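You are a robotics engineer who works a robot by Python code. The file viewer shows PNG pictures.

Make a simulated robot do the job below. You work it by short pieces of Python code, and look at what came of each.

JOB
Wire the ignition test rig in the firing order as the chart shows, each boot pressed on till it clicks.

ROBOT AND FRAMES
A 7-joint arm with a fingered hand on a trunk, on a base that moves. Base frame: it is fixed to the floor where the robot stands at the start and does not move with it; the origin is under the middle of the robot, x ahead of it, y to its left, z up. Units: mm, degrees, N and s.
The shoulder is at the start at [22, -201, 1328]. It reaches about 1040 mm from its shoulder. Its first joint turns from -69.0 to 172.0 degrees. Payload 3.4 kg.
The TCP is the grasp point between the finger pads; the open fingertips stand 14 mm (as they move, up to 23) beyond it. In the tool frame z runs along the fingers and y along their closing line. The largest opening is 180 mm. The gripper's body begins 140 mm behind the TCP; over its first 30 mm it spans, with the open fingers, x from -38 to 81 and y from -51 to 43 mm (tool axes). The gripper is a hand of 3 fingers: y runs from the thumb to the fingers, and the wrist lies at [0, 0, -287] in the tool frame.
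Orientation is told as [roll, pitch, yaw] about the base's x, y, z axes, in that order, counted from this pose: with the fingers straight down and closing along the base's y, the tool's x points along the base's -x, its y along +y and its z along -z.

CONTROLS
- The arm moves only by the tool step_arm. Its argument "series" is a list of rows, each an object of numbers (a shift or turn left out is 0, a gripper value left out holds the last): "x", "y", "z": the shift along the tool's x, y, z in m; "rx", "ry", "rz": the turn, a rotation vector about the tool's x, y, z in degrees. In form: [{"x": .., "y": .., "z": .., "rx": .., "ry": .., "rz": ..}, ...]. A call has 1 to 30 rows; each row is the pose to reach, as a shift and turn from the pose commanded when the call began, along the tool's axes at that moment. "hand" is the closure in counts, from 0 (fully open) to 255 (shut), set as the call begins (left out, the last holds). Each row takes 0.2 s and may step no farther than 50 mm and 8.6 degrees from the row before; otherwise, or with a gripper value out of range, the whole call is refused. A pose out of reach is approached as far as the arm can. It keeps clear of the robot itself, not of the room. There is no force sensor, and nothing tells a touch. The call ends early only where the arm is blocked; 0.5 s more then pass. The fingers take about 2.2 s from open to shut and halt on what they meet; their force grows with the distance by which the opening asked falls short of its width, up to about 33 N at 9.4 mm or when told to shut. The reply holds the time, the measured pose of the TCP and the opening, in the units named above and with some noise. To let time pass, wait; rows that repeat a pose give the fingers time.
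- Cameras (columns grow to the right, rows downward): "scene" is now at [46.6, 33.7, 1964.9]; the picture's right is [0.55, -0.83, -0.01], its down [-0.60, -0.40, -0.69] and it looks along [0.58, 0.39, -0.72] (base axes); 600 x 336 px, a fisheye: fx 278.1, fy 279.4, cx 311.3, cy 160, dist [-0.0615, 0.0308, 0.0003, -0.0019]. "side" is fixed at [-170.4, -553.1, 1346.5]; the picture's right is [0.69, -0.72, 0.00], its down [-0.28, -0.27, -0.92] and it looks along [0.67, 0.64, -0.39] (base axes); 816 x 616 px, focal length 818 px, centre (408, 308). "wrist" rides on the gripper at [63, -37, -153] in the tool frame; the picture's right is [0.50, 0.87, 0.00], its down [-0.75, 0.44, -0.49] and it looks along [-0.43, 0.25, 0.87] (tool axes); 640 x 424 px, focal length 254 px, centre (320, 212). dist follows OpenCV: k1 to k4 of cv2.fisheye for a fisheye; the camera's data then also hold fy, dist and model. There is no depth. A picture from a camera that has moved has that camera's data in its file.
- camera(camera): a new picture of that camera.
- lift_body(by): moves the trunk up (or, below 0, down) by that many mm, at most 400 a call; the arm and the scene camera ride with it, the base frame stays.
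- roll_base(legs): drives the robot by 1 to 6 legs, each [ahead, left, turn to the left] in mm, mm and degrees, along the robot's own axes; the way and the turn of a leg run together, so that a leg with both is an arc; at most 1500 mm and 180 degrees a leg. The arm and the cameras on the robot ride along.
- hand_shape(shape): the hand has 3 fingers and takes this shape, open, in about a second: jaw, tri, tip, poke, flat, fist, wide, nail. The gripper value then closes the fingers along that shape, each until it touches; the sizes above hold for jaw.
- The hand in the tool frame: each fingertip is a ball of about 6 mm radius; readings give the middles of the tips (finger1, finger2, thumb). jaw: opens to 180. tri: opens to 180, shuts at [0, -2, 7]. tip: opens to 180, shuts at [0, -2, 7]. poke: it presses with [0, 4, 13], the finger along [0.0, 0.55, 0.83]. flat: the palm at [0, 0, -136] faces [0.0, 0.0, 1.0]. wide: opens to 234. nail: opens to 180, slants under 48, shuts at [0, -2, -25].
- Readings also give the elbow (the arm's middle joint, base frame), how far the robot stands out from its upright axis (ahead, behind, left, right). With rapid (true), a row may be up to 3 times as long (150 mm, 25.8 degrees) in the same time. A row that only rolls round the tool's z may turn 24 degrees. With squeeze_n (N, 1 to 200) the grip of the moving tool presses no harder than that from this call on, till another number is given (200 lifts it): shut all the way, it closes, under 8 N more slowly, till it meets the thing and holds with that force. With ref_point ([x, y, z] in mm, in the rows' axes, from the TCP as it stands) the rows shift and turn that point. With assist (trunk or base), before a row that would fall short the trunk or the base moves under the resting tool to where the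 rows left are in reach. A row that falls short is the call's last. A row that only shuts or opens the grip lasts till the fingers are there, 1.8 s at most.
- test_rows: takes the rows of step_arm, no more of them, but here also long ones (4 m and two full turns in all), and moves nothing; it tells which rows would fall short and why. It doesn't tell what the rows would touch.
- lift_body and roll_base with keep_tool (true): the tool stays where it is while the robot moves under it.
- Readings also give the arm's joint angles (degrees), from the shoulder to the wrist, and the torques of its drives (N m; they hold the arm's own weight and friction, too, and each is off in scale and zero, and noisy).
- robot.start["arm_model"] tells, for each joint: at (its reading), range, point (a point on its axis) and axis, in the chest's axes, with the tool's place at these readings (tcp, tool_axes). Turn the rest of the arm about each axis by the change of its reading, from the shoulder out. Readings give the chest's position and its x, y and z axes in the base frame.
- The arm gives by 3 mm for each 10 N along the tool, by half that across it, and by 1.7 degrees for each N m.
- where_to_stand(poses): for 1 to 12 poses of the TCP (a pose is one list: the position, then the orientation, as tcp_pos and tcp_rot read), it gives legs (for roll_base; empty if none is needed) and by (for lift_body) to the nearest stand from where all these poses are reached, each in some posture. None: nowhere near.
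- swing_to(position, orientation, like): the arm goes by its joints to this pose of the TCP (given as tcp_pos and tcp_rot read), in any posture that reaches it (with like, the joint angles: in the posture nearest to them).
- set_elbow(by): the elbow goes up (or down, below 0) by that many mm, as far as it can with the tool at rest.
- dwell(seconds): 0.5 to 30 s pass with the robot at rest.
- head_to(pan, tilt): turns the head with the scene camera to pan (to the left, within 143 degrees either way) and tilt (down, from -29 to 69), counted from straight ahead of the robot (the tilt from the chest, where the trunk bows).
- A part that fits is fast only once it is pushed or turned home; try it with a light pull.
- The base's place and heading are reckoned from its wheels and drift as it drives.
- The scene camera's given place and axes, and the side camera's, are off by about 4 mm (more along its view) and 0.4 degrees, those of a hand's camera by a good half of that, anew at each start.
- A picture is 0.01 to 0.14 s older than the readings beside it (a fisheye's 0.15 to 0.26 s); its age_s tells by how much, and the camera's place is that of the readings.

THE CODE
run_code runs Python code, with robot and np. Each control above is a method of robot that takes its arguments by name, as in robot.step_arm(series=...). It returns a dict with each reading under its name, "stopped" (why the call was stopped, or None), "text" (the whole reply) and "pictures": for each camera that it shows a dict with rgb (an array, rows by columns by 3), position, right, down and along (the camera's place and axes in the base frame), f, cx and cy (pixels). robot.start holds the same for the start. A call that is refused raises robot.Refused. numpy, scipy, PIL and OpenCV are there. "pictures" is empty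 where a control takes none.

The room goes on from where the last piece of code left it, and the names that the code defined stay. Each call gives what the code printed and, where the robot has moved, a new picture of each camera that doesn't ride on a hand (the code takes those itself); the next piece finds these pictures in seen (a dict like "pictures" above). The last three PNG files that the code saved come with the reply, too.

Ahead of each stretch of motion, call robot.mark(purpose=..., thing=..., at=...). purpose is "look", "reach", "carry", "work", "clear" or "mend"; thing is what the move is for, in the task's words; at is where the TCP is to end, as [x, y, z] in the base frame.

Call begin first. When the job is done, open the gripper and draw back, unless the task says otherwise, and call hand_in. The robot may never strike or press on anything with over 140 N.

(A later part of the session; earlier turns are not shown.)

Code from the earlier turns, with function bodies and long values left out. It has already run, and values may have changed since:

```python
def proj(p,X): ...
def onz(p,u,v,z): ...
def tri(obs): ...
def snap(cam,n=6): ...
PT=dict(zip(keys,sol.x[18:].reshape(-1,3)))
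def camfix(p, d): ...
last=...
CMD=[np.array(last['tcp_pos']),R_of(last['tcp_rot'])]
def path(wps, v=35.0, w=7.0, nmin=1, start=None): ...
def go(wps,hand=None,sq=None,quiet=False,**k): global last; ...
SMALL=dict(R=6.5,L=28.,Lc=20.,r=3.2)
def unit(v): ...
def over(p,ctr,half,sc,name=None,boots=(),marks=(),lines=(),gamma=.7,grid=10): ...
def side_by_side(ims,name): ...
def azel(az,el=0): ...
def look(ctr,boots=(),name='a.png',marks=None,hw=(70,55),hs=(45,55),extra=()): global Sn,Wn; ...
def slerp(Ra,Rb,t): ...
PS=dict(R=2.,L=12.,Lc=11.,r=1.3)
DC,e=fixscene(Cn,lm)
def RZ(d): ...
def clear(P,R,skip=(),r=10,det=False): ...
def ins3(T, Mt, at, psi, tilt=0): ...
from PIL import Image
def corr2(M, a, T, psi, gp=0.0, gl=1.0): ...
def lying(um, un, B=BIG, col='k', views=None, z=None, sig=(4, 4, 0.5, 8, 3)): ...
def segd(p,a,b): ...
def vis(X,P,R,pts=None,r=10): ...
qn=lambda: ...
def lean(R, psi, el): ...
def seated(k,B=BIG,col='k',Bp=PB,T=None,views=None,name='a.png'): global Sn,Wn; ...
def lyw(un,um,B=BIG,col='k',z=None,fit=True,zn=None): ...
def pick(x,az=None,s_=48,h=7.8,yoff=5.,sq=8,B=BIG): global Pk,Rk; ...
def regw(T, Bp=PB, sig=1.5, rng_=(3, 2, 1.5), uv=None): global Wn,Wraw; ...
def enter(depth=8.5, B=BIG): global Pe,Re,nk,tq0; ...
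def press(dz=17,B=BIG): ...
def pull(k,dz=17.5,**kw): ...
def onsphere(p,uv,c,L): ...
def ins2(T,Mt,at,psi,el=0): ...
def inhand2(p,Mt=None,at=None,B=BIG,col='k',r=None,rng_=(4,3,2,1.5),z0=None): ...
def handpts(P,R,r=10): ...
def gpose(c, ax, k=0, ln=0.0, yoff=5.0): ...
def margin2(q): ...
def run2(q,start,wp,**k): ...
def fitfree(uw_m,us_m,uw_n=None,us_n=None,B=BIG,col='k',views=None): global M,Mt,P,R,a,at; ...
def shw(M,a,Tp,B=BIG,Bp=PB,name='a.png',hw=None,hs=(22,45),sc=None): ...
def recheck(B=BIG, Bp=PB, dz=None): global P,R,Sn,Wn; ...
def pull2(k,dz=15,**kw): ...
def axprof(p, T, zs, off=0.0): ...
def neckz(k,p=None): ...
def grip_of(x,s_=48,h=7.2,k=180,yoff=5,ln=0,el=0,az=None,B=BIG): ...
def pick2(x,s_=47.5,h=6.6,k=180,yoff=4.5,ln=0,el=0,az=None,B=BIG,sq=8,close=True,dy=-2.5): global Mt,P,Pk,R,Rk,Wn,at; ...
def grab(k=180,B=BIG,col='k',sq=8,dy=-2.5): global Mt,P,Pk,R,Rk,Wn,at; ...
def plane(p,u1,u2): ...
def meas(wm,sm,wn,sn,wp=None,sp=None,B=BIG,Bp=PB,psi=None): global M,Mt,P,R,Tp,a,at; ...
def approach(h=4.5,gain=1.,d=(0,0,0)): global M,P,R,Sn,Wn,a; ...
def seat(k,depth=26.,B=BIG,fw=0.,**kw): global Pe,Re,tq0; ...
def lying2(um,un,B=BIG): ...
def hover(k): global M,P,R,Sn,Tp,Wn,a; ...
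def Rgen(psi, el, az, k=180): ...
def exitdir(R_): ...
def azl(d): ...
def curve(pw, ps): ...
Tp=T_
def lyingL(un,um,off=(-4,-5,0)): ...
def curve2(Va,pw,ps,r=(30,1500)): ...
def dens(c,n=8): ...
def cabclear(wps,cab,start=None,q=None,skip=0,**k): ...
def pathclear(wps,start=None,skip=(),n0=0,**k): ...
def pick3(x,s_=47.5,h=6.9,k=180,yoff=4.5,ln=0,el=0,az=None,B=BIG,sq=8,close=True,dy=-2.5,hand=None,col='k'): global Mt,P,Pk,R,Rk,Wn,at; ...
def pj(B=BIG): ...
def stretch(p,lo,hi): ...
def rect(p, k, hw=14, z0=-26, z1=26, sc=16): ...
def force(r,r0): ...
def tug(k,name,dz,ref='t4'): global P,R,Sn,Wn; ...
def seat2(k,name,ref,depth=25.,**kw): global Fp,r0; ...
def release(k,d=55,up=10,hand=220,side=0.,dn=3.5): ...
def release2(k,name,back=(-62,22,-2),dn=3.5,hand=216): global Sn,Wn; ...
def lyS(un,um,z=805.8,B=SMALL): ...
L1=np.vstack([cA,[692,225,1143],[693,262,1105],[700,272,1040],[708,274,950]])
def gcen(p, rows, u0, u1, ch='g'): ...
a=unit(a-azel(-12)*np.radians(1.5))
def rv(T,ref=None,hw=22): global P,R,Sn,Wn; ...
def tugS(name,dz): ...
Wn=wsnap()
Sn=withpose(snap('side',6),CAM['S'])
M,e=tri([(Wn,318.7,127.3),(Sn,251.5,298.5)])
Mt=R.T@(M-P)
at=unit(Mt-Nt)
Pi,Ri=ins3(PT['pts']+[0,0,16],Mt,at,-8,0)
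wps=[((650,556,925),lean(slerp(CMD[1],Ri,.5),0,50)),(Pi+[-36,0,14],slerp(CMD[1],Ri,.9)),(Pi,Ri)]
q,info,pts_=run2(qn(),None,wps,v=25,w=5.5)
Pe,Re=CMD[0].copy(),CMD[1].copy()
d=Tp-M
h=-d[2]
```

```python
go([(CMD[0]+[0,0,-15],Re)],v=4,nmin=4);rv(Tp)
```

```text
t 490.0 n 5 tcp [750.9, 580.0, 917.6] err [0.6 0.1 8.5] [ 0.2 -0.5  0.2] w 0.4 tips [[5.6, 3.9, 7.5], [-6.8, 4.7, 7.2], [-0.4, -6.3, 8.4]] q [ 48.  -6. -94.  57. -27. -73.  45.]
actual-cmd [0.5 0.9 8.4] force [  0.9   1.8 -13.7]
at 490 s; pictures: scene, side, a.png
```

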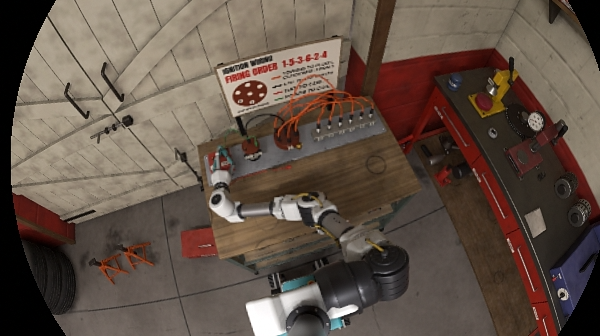

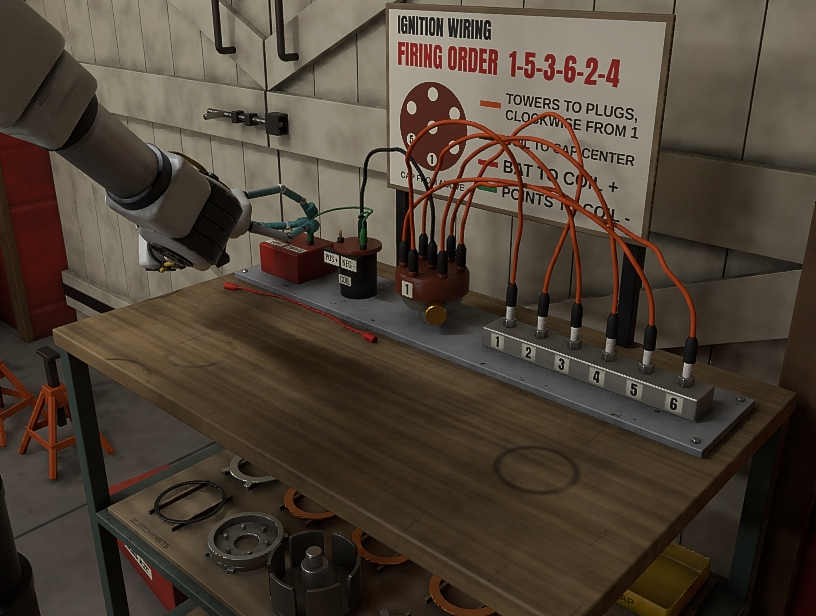

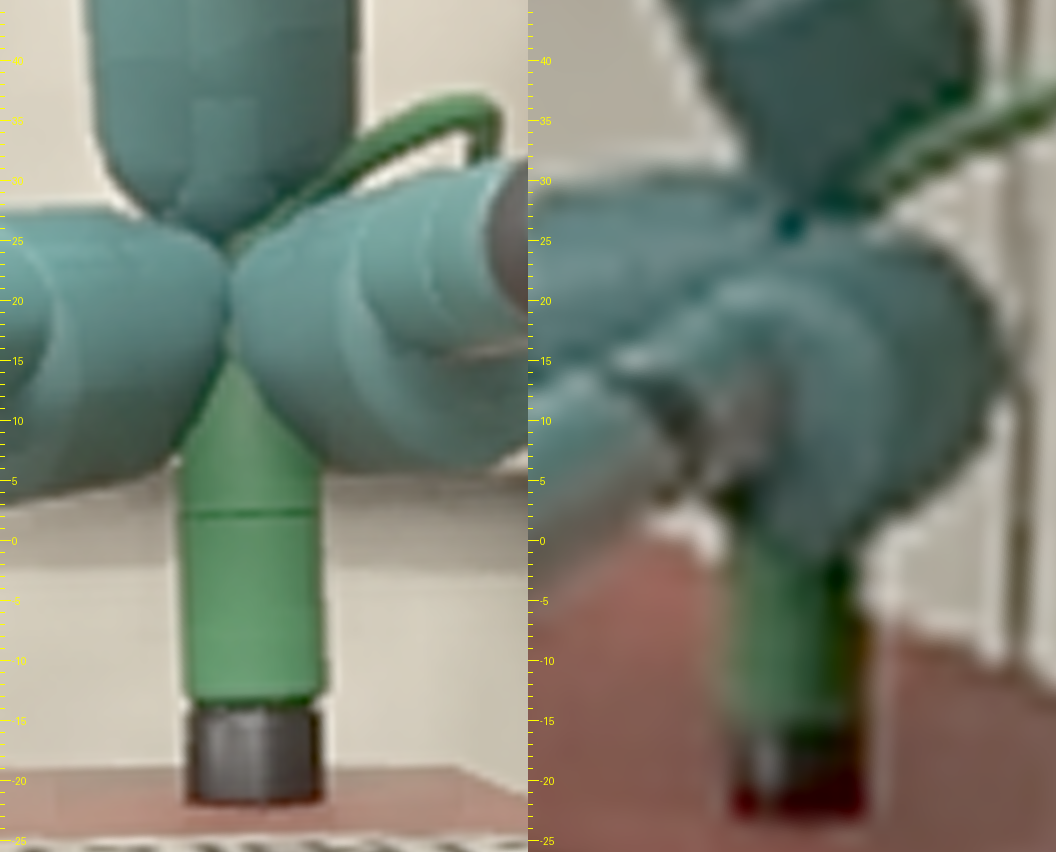

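```python
tugS('POINTS',14.5)
```

```text
t 491.1 n 4 tcp [750.8, 579.9, 922.1] err [ 0.5 -0.  -1.5] [0.2 0.4 0.2] w 0.4 tips [[6.3, 3.7, 7.7], [-6.4, 3.4, 7.8], [0.2, -7.5, 7.6]] q [ 48.  -6. -93.  60. -26. -74.  43.]
actual-cmd [ 0.9 -2.1 -1.6] force [ 3.  -0.8  0.8]
at 491 s; pictures: scene, side, a.png
```

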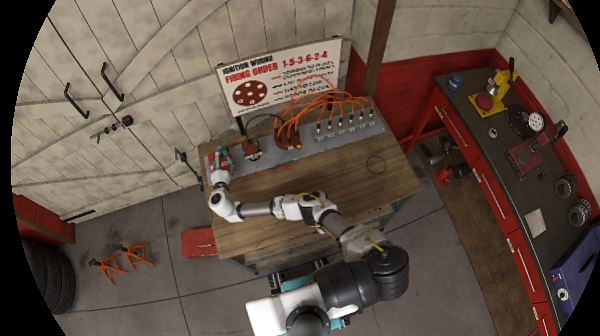

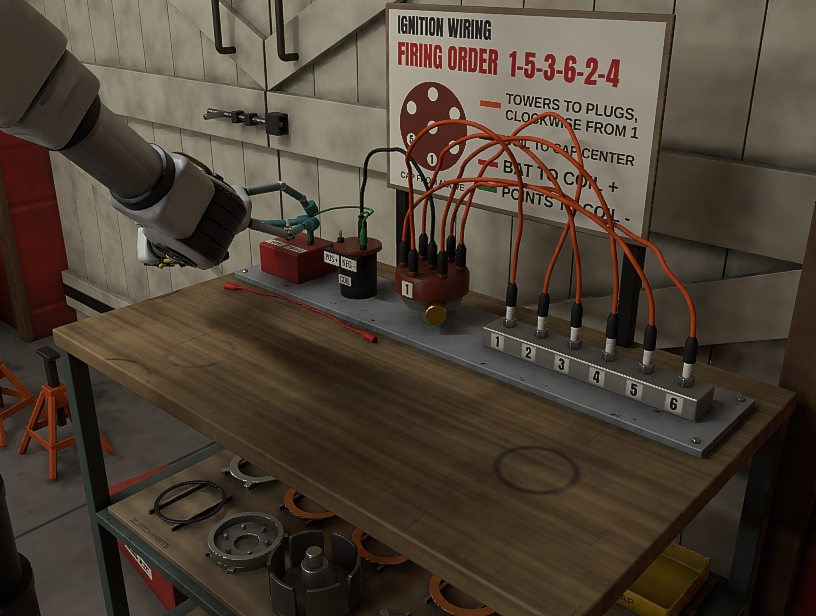

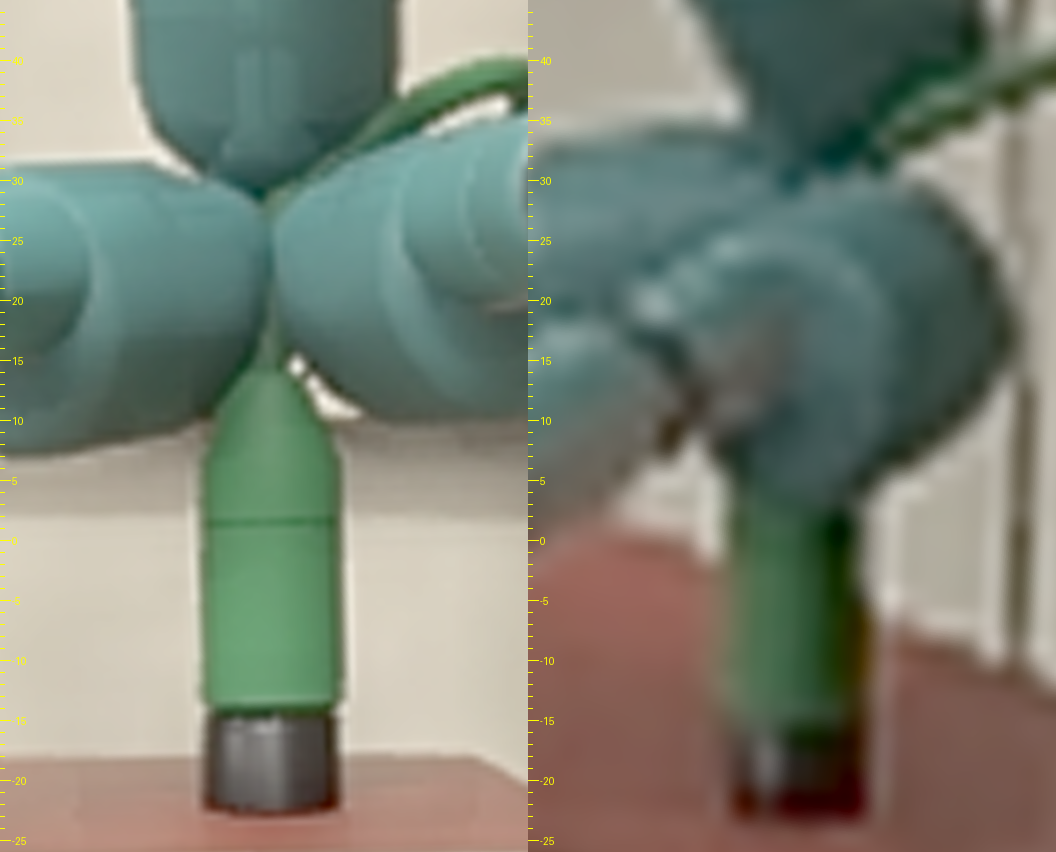

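```python
tugS('POINTS',4)
```

```text
t 491.8 n 2 tcp [750.3, 580.5, 924.6] err [ 0.   0.6 -3. ] [0.3 0.6 0.2] w 0.4 tips [[6.2, 2.4, 8.4], [-6.4, 3.4, 7.8], [0.2, -7.5, 7.6]] q [ 48.  -6. -92.  60. -26. -74.  42.]
actual-cmd [-0.3 -1.5 -2.6] force [ 2.9 -0.6  7.8]
at 492 s; pictures: scene, side, a.png
```

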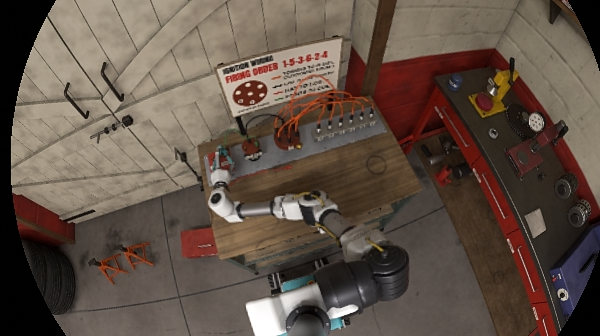

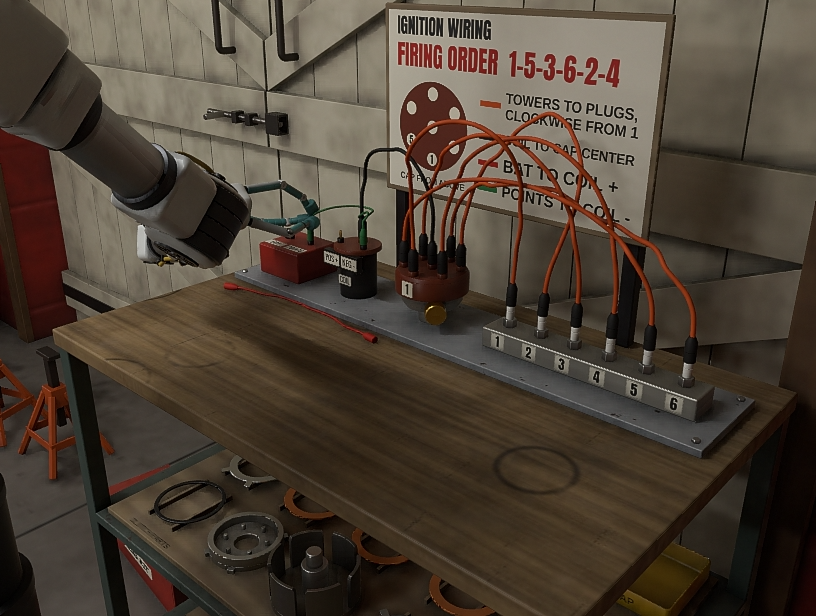

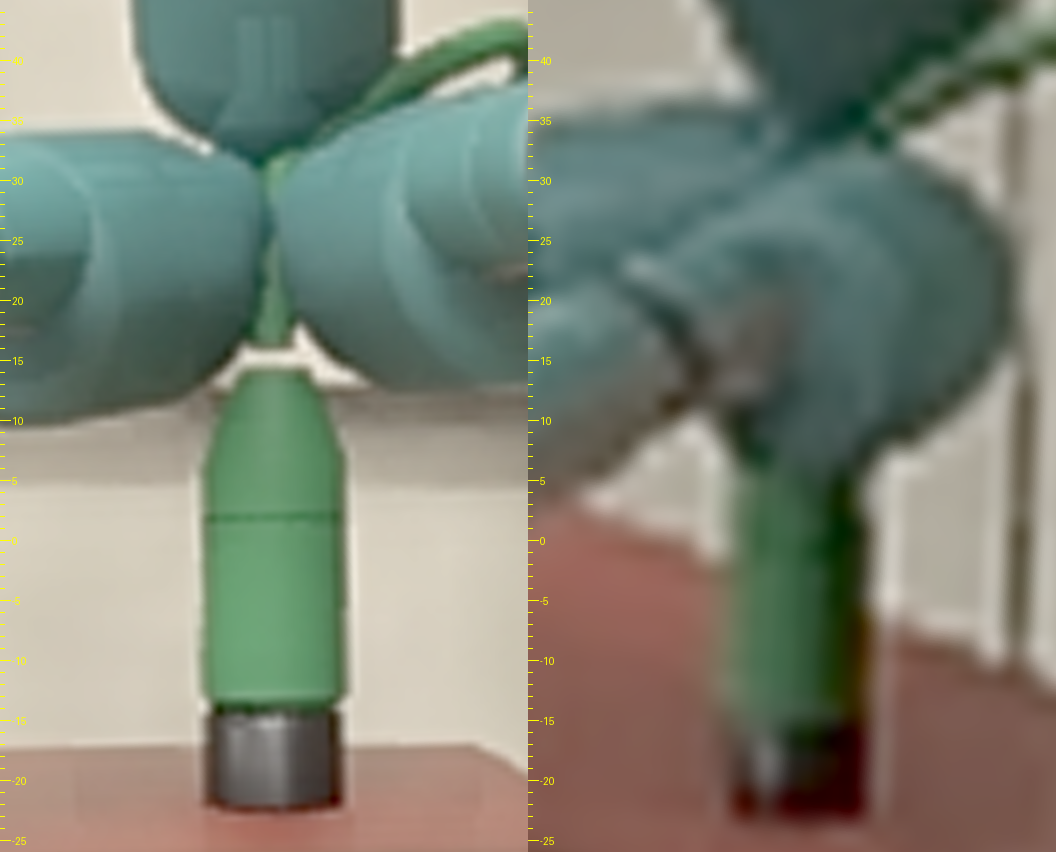

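```python
PT['pts']=Tp.copy()
release2('pts','POINTS',back=(-66,6,6),dn=5.5,hand=222)
side_by_side([rect(Wn,'pts',16,-26,45,12),rect(Wn,'neg',16,-26,45,12),rect(Sn,'pts',16,-26,45,12),rect(Sn,'neg',16,-26,45,12)],'a.png')
Image.fromarray((255*(Wn['rgb']/255.)**.7).astype(np.uint8)).resize((1280,848),Image.BICUBIC).save('b.png')
over(Sn,[308,300],(90,60),9,'c.png',gamma=.55)
```

```text
t 493.6 n 4 tcp [750.3, 580.0, 922.1] err [ 0.   0.1 -0. ] [0.3 0.3 0.1] w 22.7 tips [[15.2, 8.9, 6.4], [-16.2, 9.0, 9.3], [-0.4, -18.0, 8.2]] q [ 48.  -6. -93.  59. -27. -74.  43.]
t 495.0 n 5 tcp [683.6, 583.8, 926.8] err [-0.7 -2.1 -1.3] [0.2 0.2 0.1] w 22.7 tips [[15.2, 8.9, 6.4], [-16.2, 9.0, 9.3], [-0.4, -18.0, 8.2]] q [ 44.  -3. -94.  71. -29. -83.  40.]
at 495 s; pictures: scene, side, a.png, b.png, c.png
```

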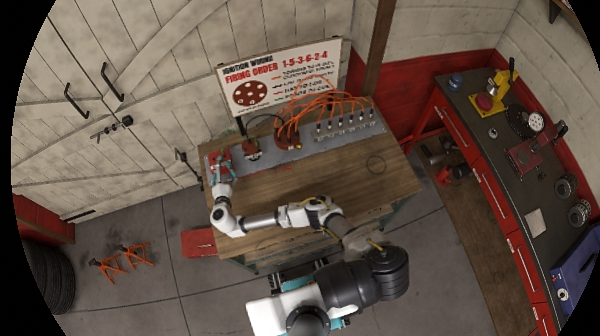

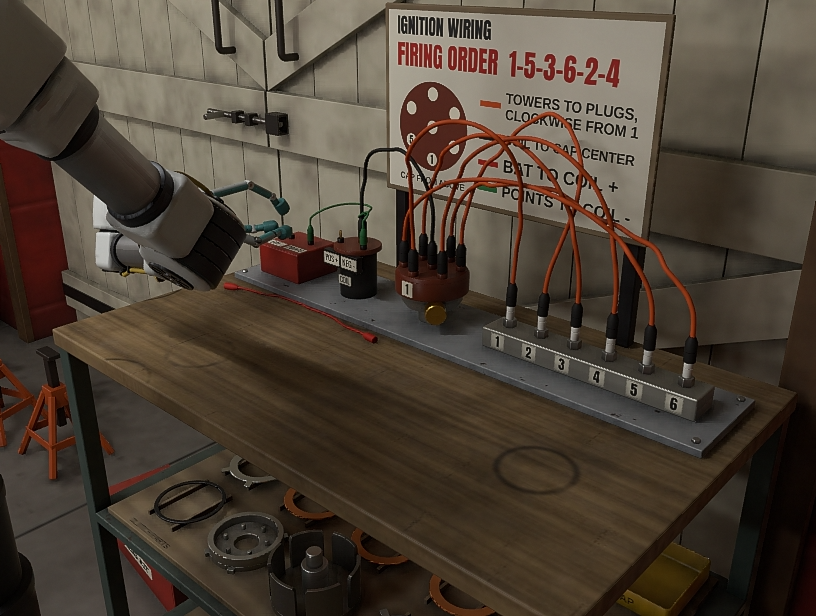

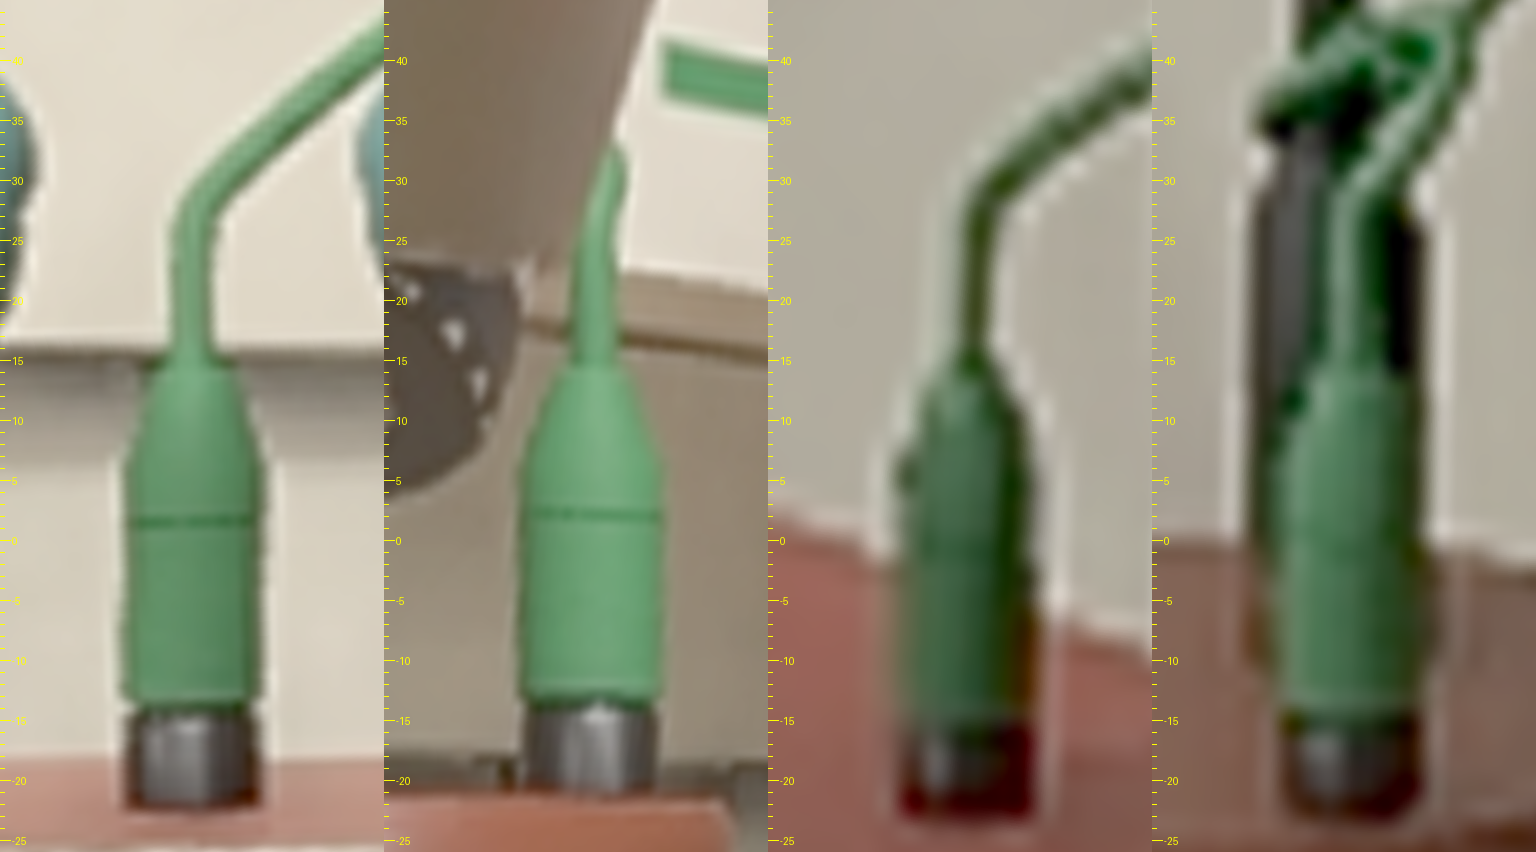

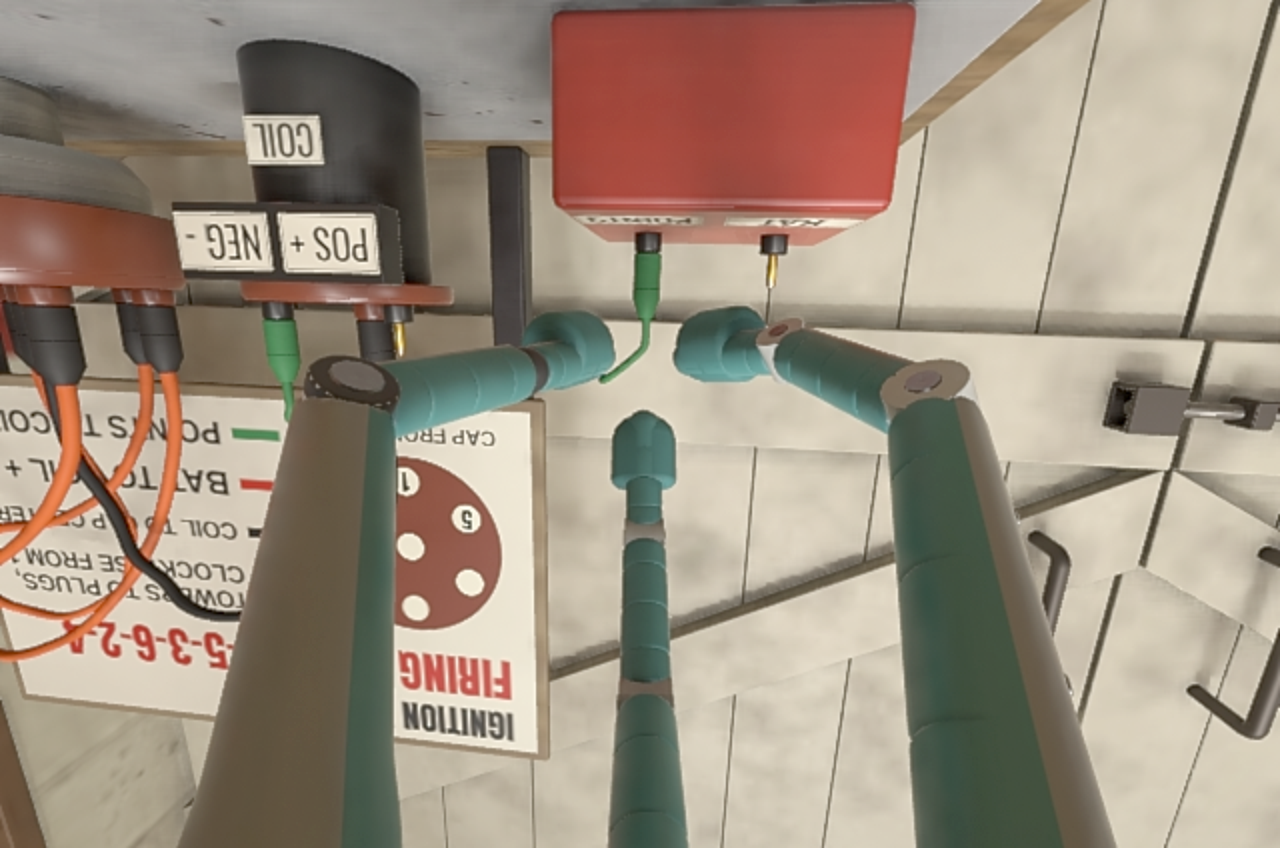

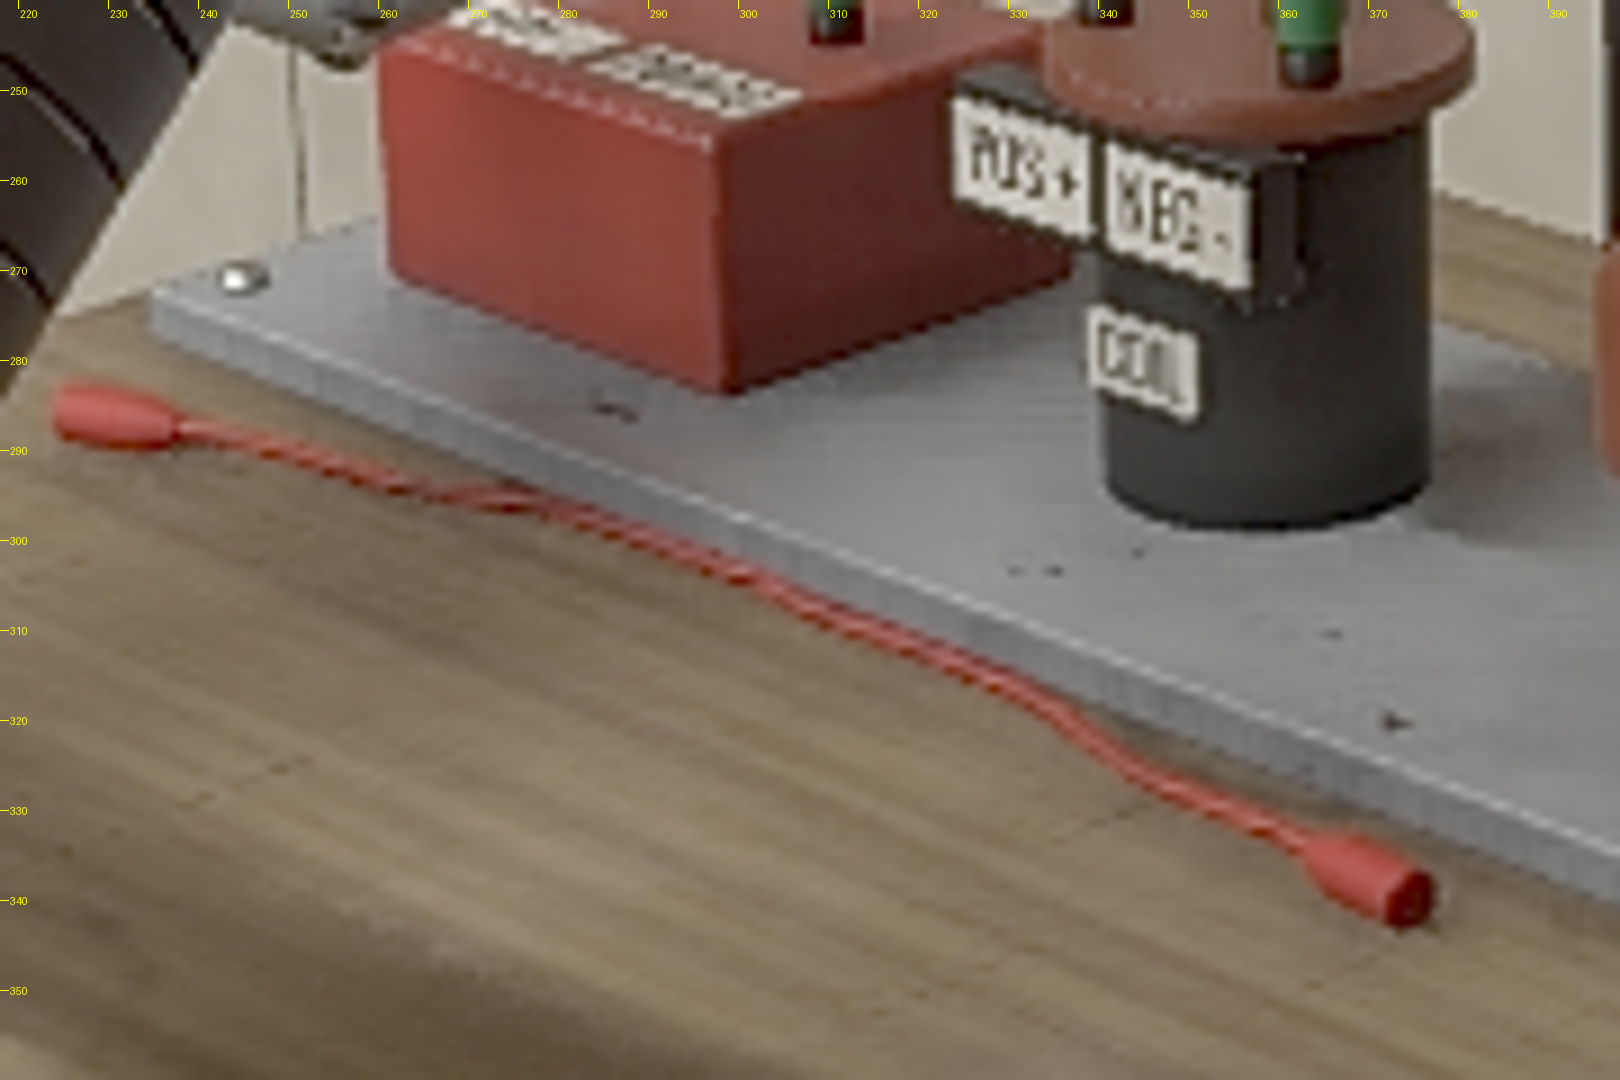

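```python
print(tri([(Wn,385.3,144.2),(Sn,*proj(Sn,PT['bat']))]),PT['bat'],proj(Wn,PT['bat']))
E_=np.array([onz(Sn,*u,811.6) for u in [(235.5,272.8),(270,285.8),(300,297.2),(340,312.8),(380,328.3),(396,334.5)]]);print(E_)
print(np.array([onz(Sn,*u,799.3) for u in [(235.5,278),(350,323.2),(380,334.4),(396,340.5)]]))
xR=lyS((363,335),(374.3,339.8));xL=lyS((237.5,287.4),(225,285.3))
RW=np.array([onz(Sn,*u,z) for u,z in [((237.5,287.4),805.6),((250,290.3),804),((265,294.3),802),((276,295.8),801.3),((300,304),801.3),((320,312),801.3),((334,318.3),801.3),((345,326),802.5),((355,330.7),804.5),((363,335),805.6)]]);print(RW,np.linalg.norm(np.diff(RW,axis=0),axis=1).sum())
over(Sn,[365,330],(40,28),18,'a.png',gamma=.55,boots=[(xR[:3],azel(xR[3]),SMALL)])
over(Sn,[345,215],(50,40),14,'b.png',gamma=.55)
Cn=camfix(snap('scene',10),DC);over(Cn,[700,480,860],(50,40),14,'c.png')
```

```text
(array([756.1, 632.5, 891.8]), [array([-0.2, -0.6]), array([-0.1, -0.3])]) [754.3 630.  892.2] [382.5 144. ]
[[660.5 687.7 811.6]
 [663.6 586.2 811.6]
 [665.8 503.9 811.6]
 [667.4 401.3 811.6]
 [669.1 307.8 811.6]
 [669.7 272.5 811.6]]
[[662.6 692.3 799.3]
 [668.3 378.2 799.3]
 [671.3 310.2 799.3]
 [672.5 275.3 799.3]]
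[641.  318.  805.8] [640.8 292.1 805.8] 26.0 [640.8 290.  805.8 -90.5   0. ]
[626.5 634.7 805.8] [616.9 660.  805.8] 27.1 [616.6 660.9 805.8 110.7   0. ]
[[626.8 635.1 805.6]
 [636.2 610.3 804. ]
 [646.  579.  802. ]
 [656.3 560.4 801.3]
 [661.4 499.4 801.3]
 [662.1 446.8 801.3]
 [660.5 409.2 801.3]
 [650.  370.3 802.5]
 [645.5 341.5 804.5]
 [641.3 318.3 805.6]] 325.27536357075115
at 495 s; pictures: a.png, b.png, c.png
```

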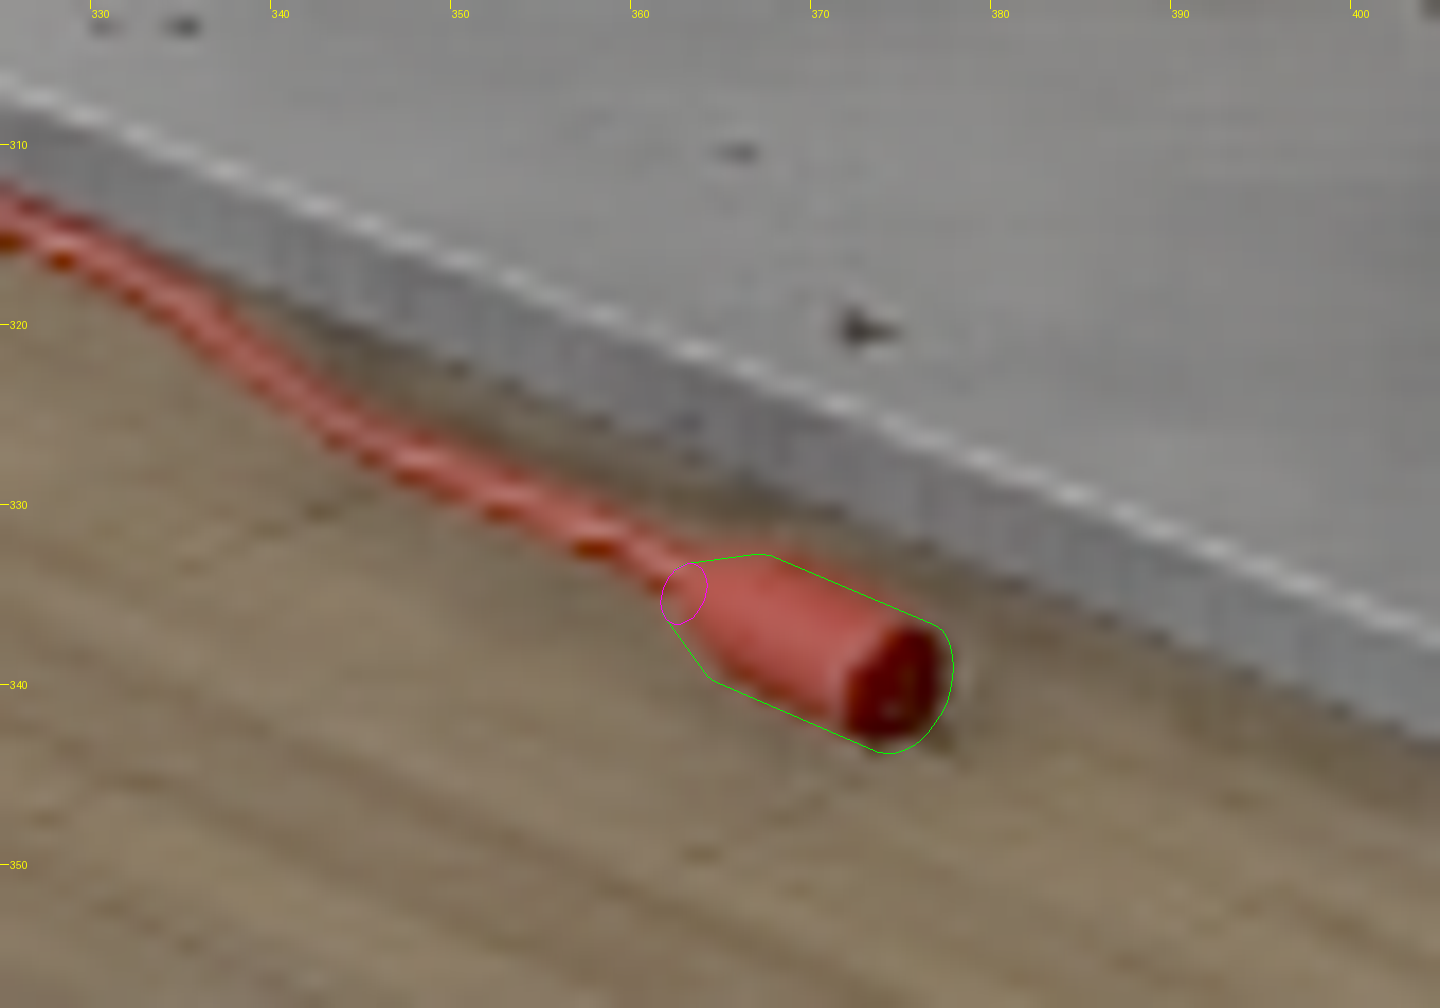

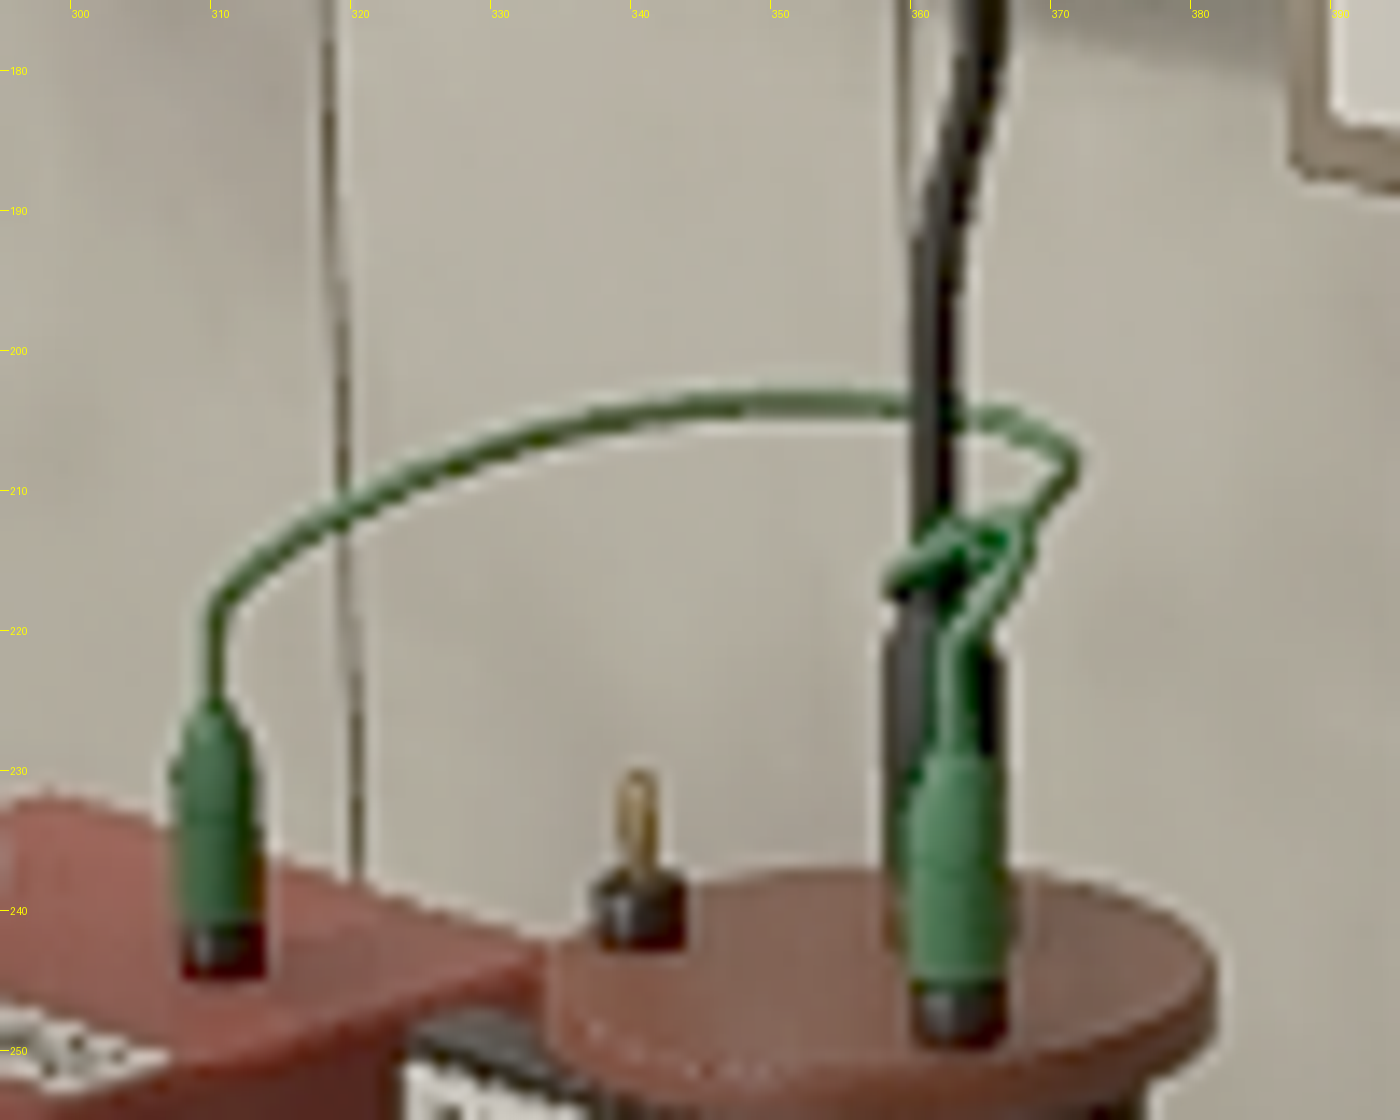

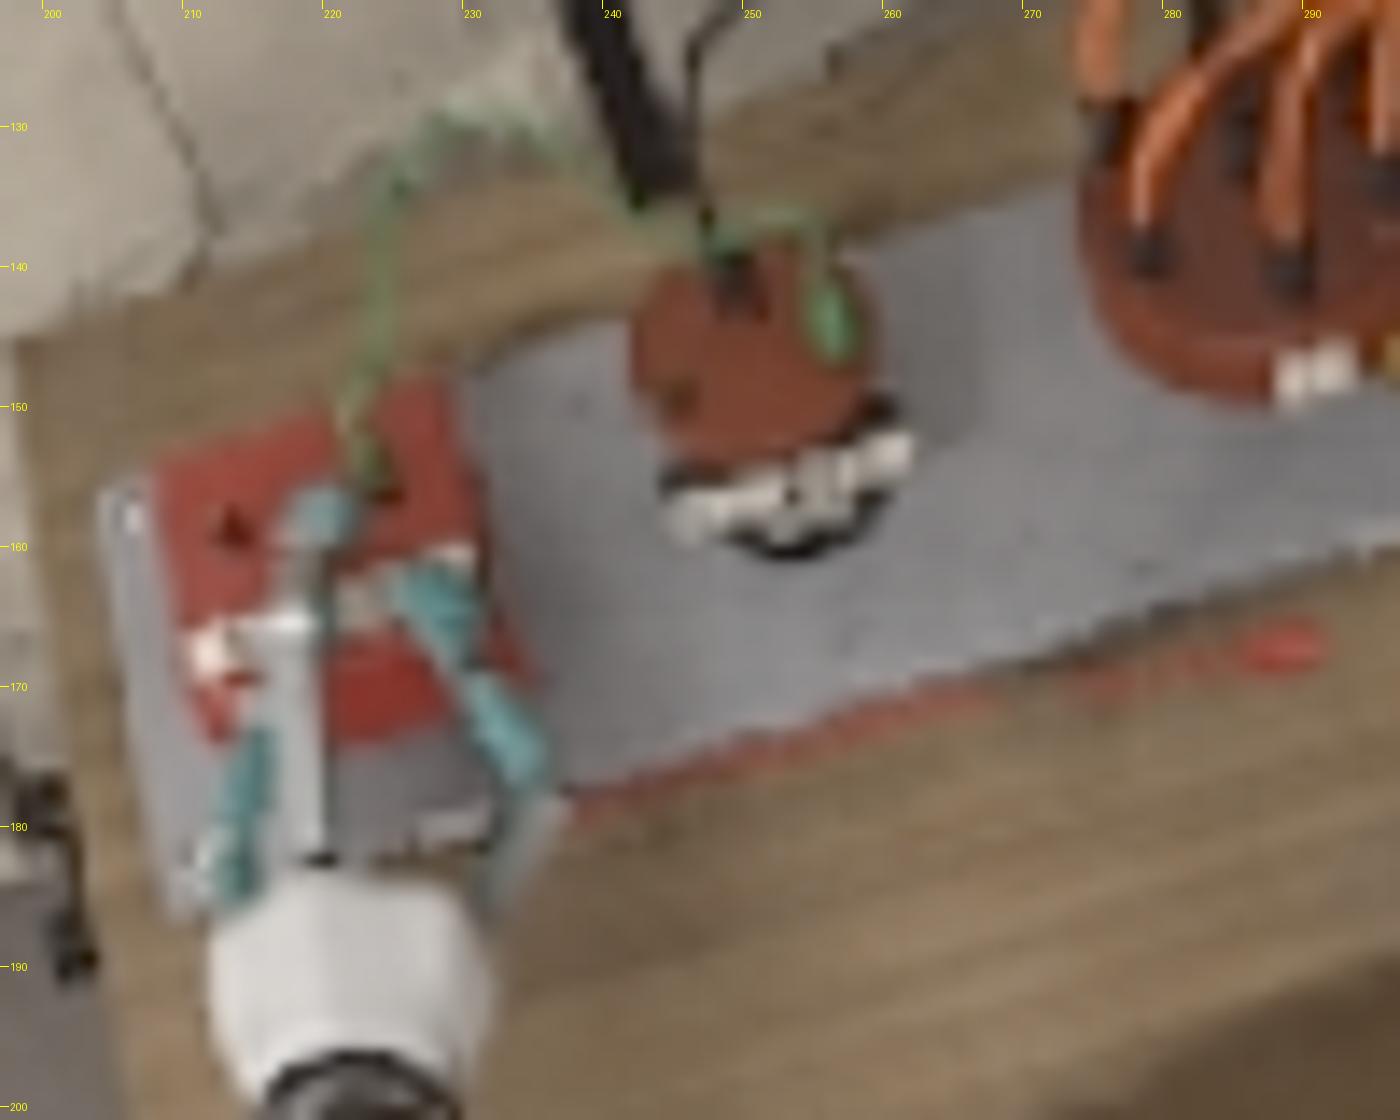

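```python
PT['bat']=np.array([755.5,631.6,892.1])
x=np.array([639.6,291,805.6,-95,0.])
Pk_,Rk_=grip_of(x,39.5,6.7,180,3.5,0,2,None,SMALL);print(Pk_,Rk_)
Pm=np.array([610,450,925.])
for el_ in (45,58):
  for ps_ in (-15,0,15):
    Rm=lean(slerp(CMD[1],Rk_,.5),ps_,el_)
    wps=[(Pm,Rm),(Pk_+[-12,14,62],slerp(Rm,Rk_,.88)),(Pk_+[-3,0,28],Rk_)]
    q,info,_=run2(qn(),None,wps,v=32,w=6);print(el_,ps_,q.round(),info,min(pathclear(wps,v=32,w=6),key=lambda a:a[1]),min(cabclear(wps,L1,v=32,w=6),key=lambda a:a[1]))
print(clear(Pk_,Rk_))
Mt0=np.array([35.3,-18.6,16.8]);at0=unit(Mt0-[11.4,-6.2,9.3])
for psi in (-16,-8,0,8,16):
    Pi,Ri=ins3(PT['pos']+[0,0,16],Mt0,at0,psi,0)
    w2=[(Pk_+[-8,-2,30],Rk_),((530,292,862),slerp(Rk_,Ri,.12)),((570,400,935),lean(slerp(Rk_,Ri,.55),0,48)),(Pi+[-45,-8,12],slerp(Rk_,Ri,.92)),(Pi,Ri)]
    q2,info,pts_=run2(q,wps[-1],w2,v=25,w=5.5);Pe_,Re_=ins3(PT['pos']+[0,0,-18],Mt0,at0,psi,0)
    print(psi,q2.round(),info,min(pathclear(w2,start=wps[-1],v=25,w=5.5,skip=('pos',)),key=lambda a:a[1]),clear(Pe_,Re_,skip=('pos',)),vis(PT['pos'],Pi,Ri,pts_),min(cabclear(w2,L1,start=wps[-1],q=q,v=25,w=5.5),key=lambda a:a[1]))
```

```text
[639.6 330.9 813.1] [[-0.1 -1.  -0. ]
 [-1.   0.1 -0. ]
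 [ 0.   0.  -1. ]]
45 -15 [  68.   26.  -89.   86.   70.  -82. -113.] {'mg': 13, 'mx': 9, 'err': 0.0, 'q6': 82, 'ez': 1054, 'tot': 431} ('cap', 18.5) (10, 31)
45 0 [  74.   26.  -98.   87.   75.  -77. -111.] {'mg': 22, 'mx': 9, 'err': 0.0, 'q6': 74, 'ez': 1053, 'tot': 441} ('cap', 18.5) (10, 31)
45 15 [  82.   25. -109.   87.   82.  -69. -109.] {'mg': 23, 'mx': 8, 'err': 0.0, 'q6': 63, 'ez': 1053, 'tot': 478} ('cap', 18.5) (10, 31)
58 -15 [  66.   26.  -86.   86.   68.  -84. -113.] {'mg': 14, 'mx': 9, 'err': 0.0, 'q6': 84, 'ez': 1054, 'tot': 416} ('cap', 18.5) (10, 31)
58 0 [  70.   26.  -92.   87.   72.  -80. -112.] {'mg': 22, 'mx': 9, 'err': 0.0, 'q6': 80, 'ez': 1054, 'tot': 417} ('cap', 18.5) (10, 31)
58 15 [  75.   26.  -99.   87.   76.  -76. -111.] {'mg': 22, 'mx': 8, 'err': 0.0, 'q6': 73, 'ez': 1054, 'tot': 428} ('cap', 18.5) (10, 31)
[('table', 0.2), ('plate', 4.1), ('cap', 12.7)]
-16 [ 48.   8. -88.  83. -26. -87.  36.] {'mg': 15, 'mx': 8, 'err': 0.0, 'q6': 68, 'ez': 1073, 'tot': 484} ('cap', 25.7) [('ht', 19.8), ('coil', 27.1), ('neg', 31.5)] (np.float64(28.8), 48) (22, 36)
-8 [ 47.  14. -86.  88. -28. -79.  33.] {'mg': 15, 'mx': 7, 'err': 0.0, 'q6': 68, 'ez': 1069, 'tot': 481} ('cap', 25.6) [('ht', 18.8), ('coil', 26.7), ('neg', 28.0)] (np.float64(26.0), 31) (21, 36)
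0 [ 45.  19. -84.  92. -30. -69.  30.] {'mg': 15, 'mx': 7, 'err': 0.0, 'q6': 67, 'ez': 1066, 'tot': 484} ('cap', 25.5) [('ht', 17.8), ('neg', 23.6), ('coil', 26.3)] (np.float64(21.8), 21) (21, 36)
8 [ 42.  23. -80.  95. -30. -58.  26.] {'mg': 15, 'mx': 8, 'err': 0.0, 'q6': 58, 'ez': 1063, 'tot': 497} ('cap', 25.7) [('ht', 17.0), ('neg', 18.3), ('coil', 26.2)] (np.float64(14.7), 18) (22, 36)
16 [ 39.  27. -75.  96. -30. -46.  21.] {'mg': 15, 'mx': 8, 'err': 0.0, 'q6': 46, 'ez': 1059, 'tot': 513} ('cap', 25.7) [('neg', 12.5), ('ht', 16.2), ('coil', 26.2)] (np.float64(12.8), 24) (22, 36)
at 495 s; pictures: none, as the robot has not moved
```

```python
Pk_,Rk_=grip_of(x,39.5,6.9,180,3.5,5,2,None,SMALL)
Rm=lean(slerp(CMD[1],Rk_,.5),0,58)
wps=[(Pm,Rm),(Pk_+[-14,14,62],slerp(Rm,Rk_,.88)),(Pk_+[-3,0,28],Rk_)]
q,info,_=run2(qn(),None,wps,v=32,w=6);print(q.round(),info,min(pathclear(wps,v=32,w=6),key=lambda a:a[1]),cabclear(wps,L1,v=32,w=6)[-3:],clear(Pk_,Rk_))
robot.mark(purpose='reach',thing='right boot of the red wire',at=Pk_.round().tolist())
go(wps,hand=232,v=32,w=6)
look(x[:3]-azel(x[3])*25,boots=[(x[:3],azel(x[3]),SMALL)],extra=[[668.6,y,811.6] for y in (300,330,360)])
```

```text
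[  70.   28.  -94.   92.   66.  -78. -107.] {'mg': 22, 'mx': 8, 'err': 0.0, 'q6': 78, 'ez': 1054, 'tot': 402} ('cap', 25.2) [(52, 66), (34, 51), (25, 44)] [('table', -0.3), ('plate', 5.8), ('cap', 18.8)]
t 500.4 n 24 tcp [634.8, 330.7, 840.3] err [-1.2 -0.2 -0.7] [ 0.   0.1 -0. ] w 16.2 tips [[13.0, 8.1, 7.3], [-12.0, 7.2, 7.3], [-0.1, -13.8, 7.1]] q [  70.   28.  -93.   92.   66.  -79. -106.]
at 500 s; pictures: scene, side, a.png
```

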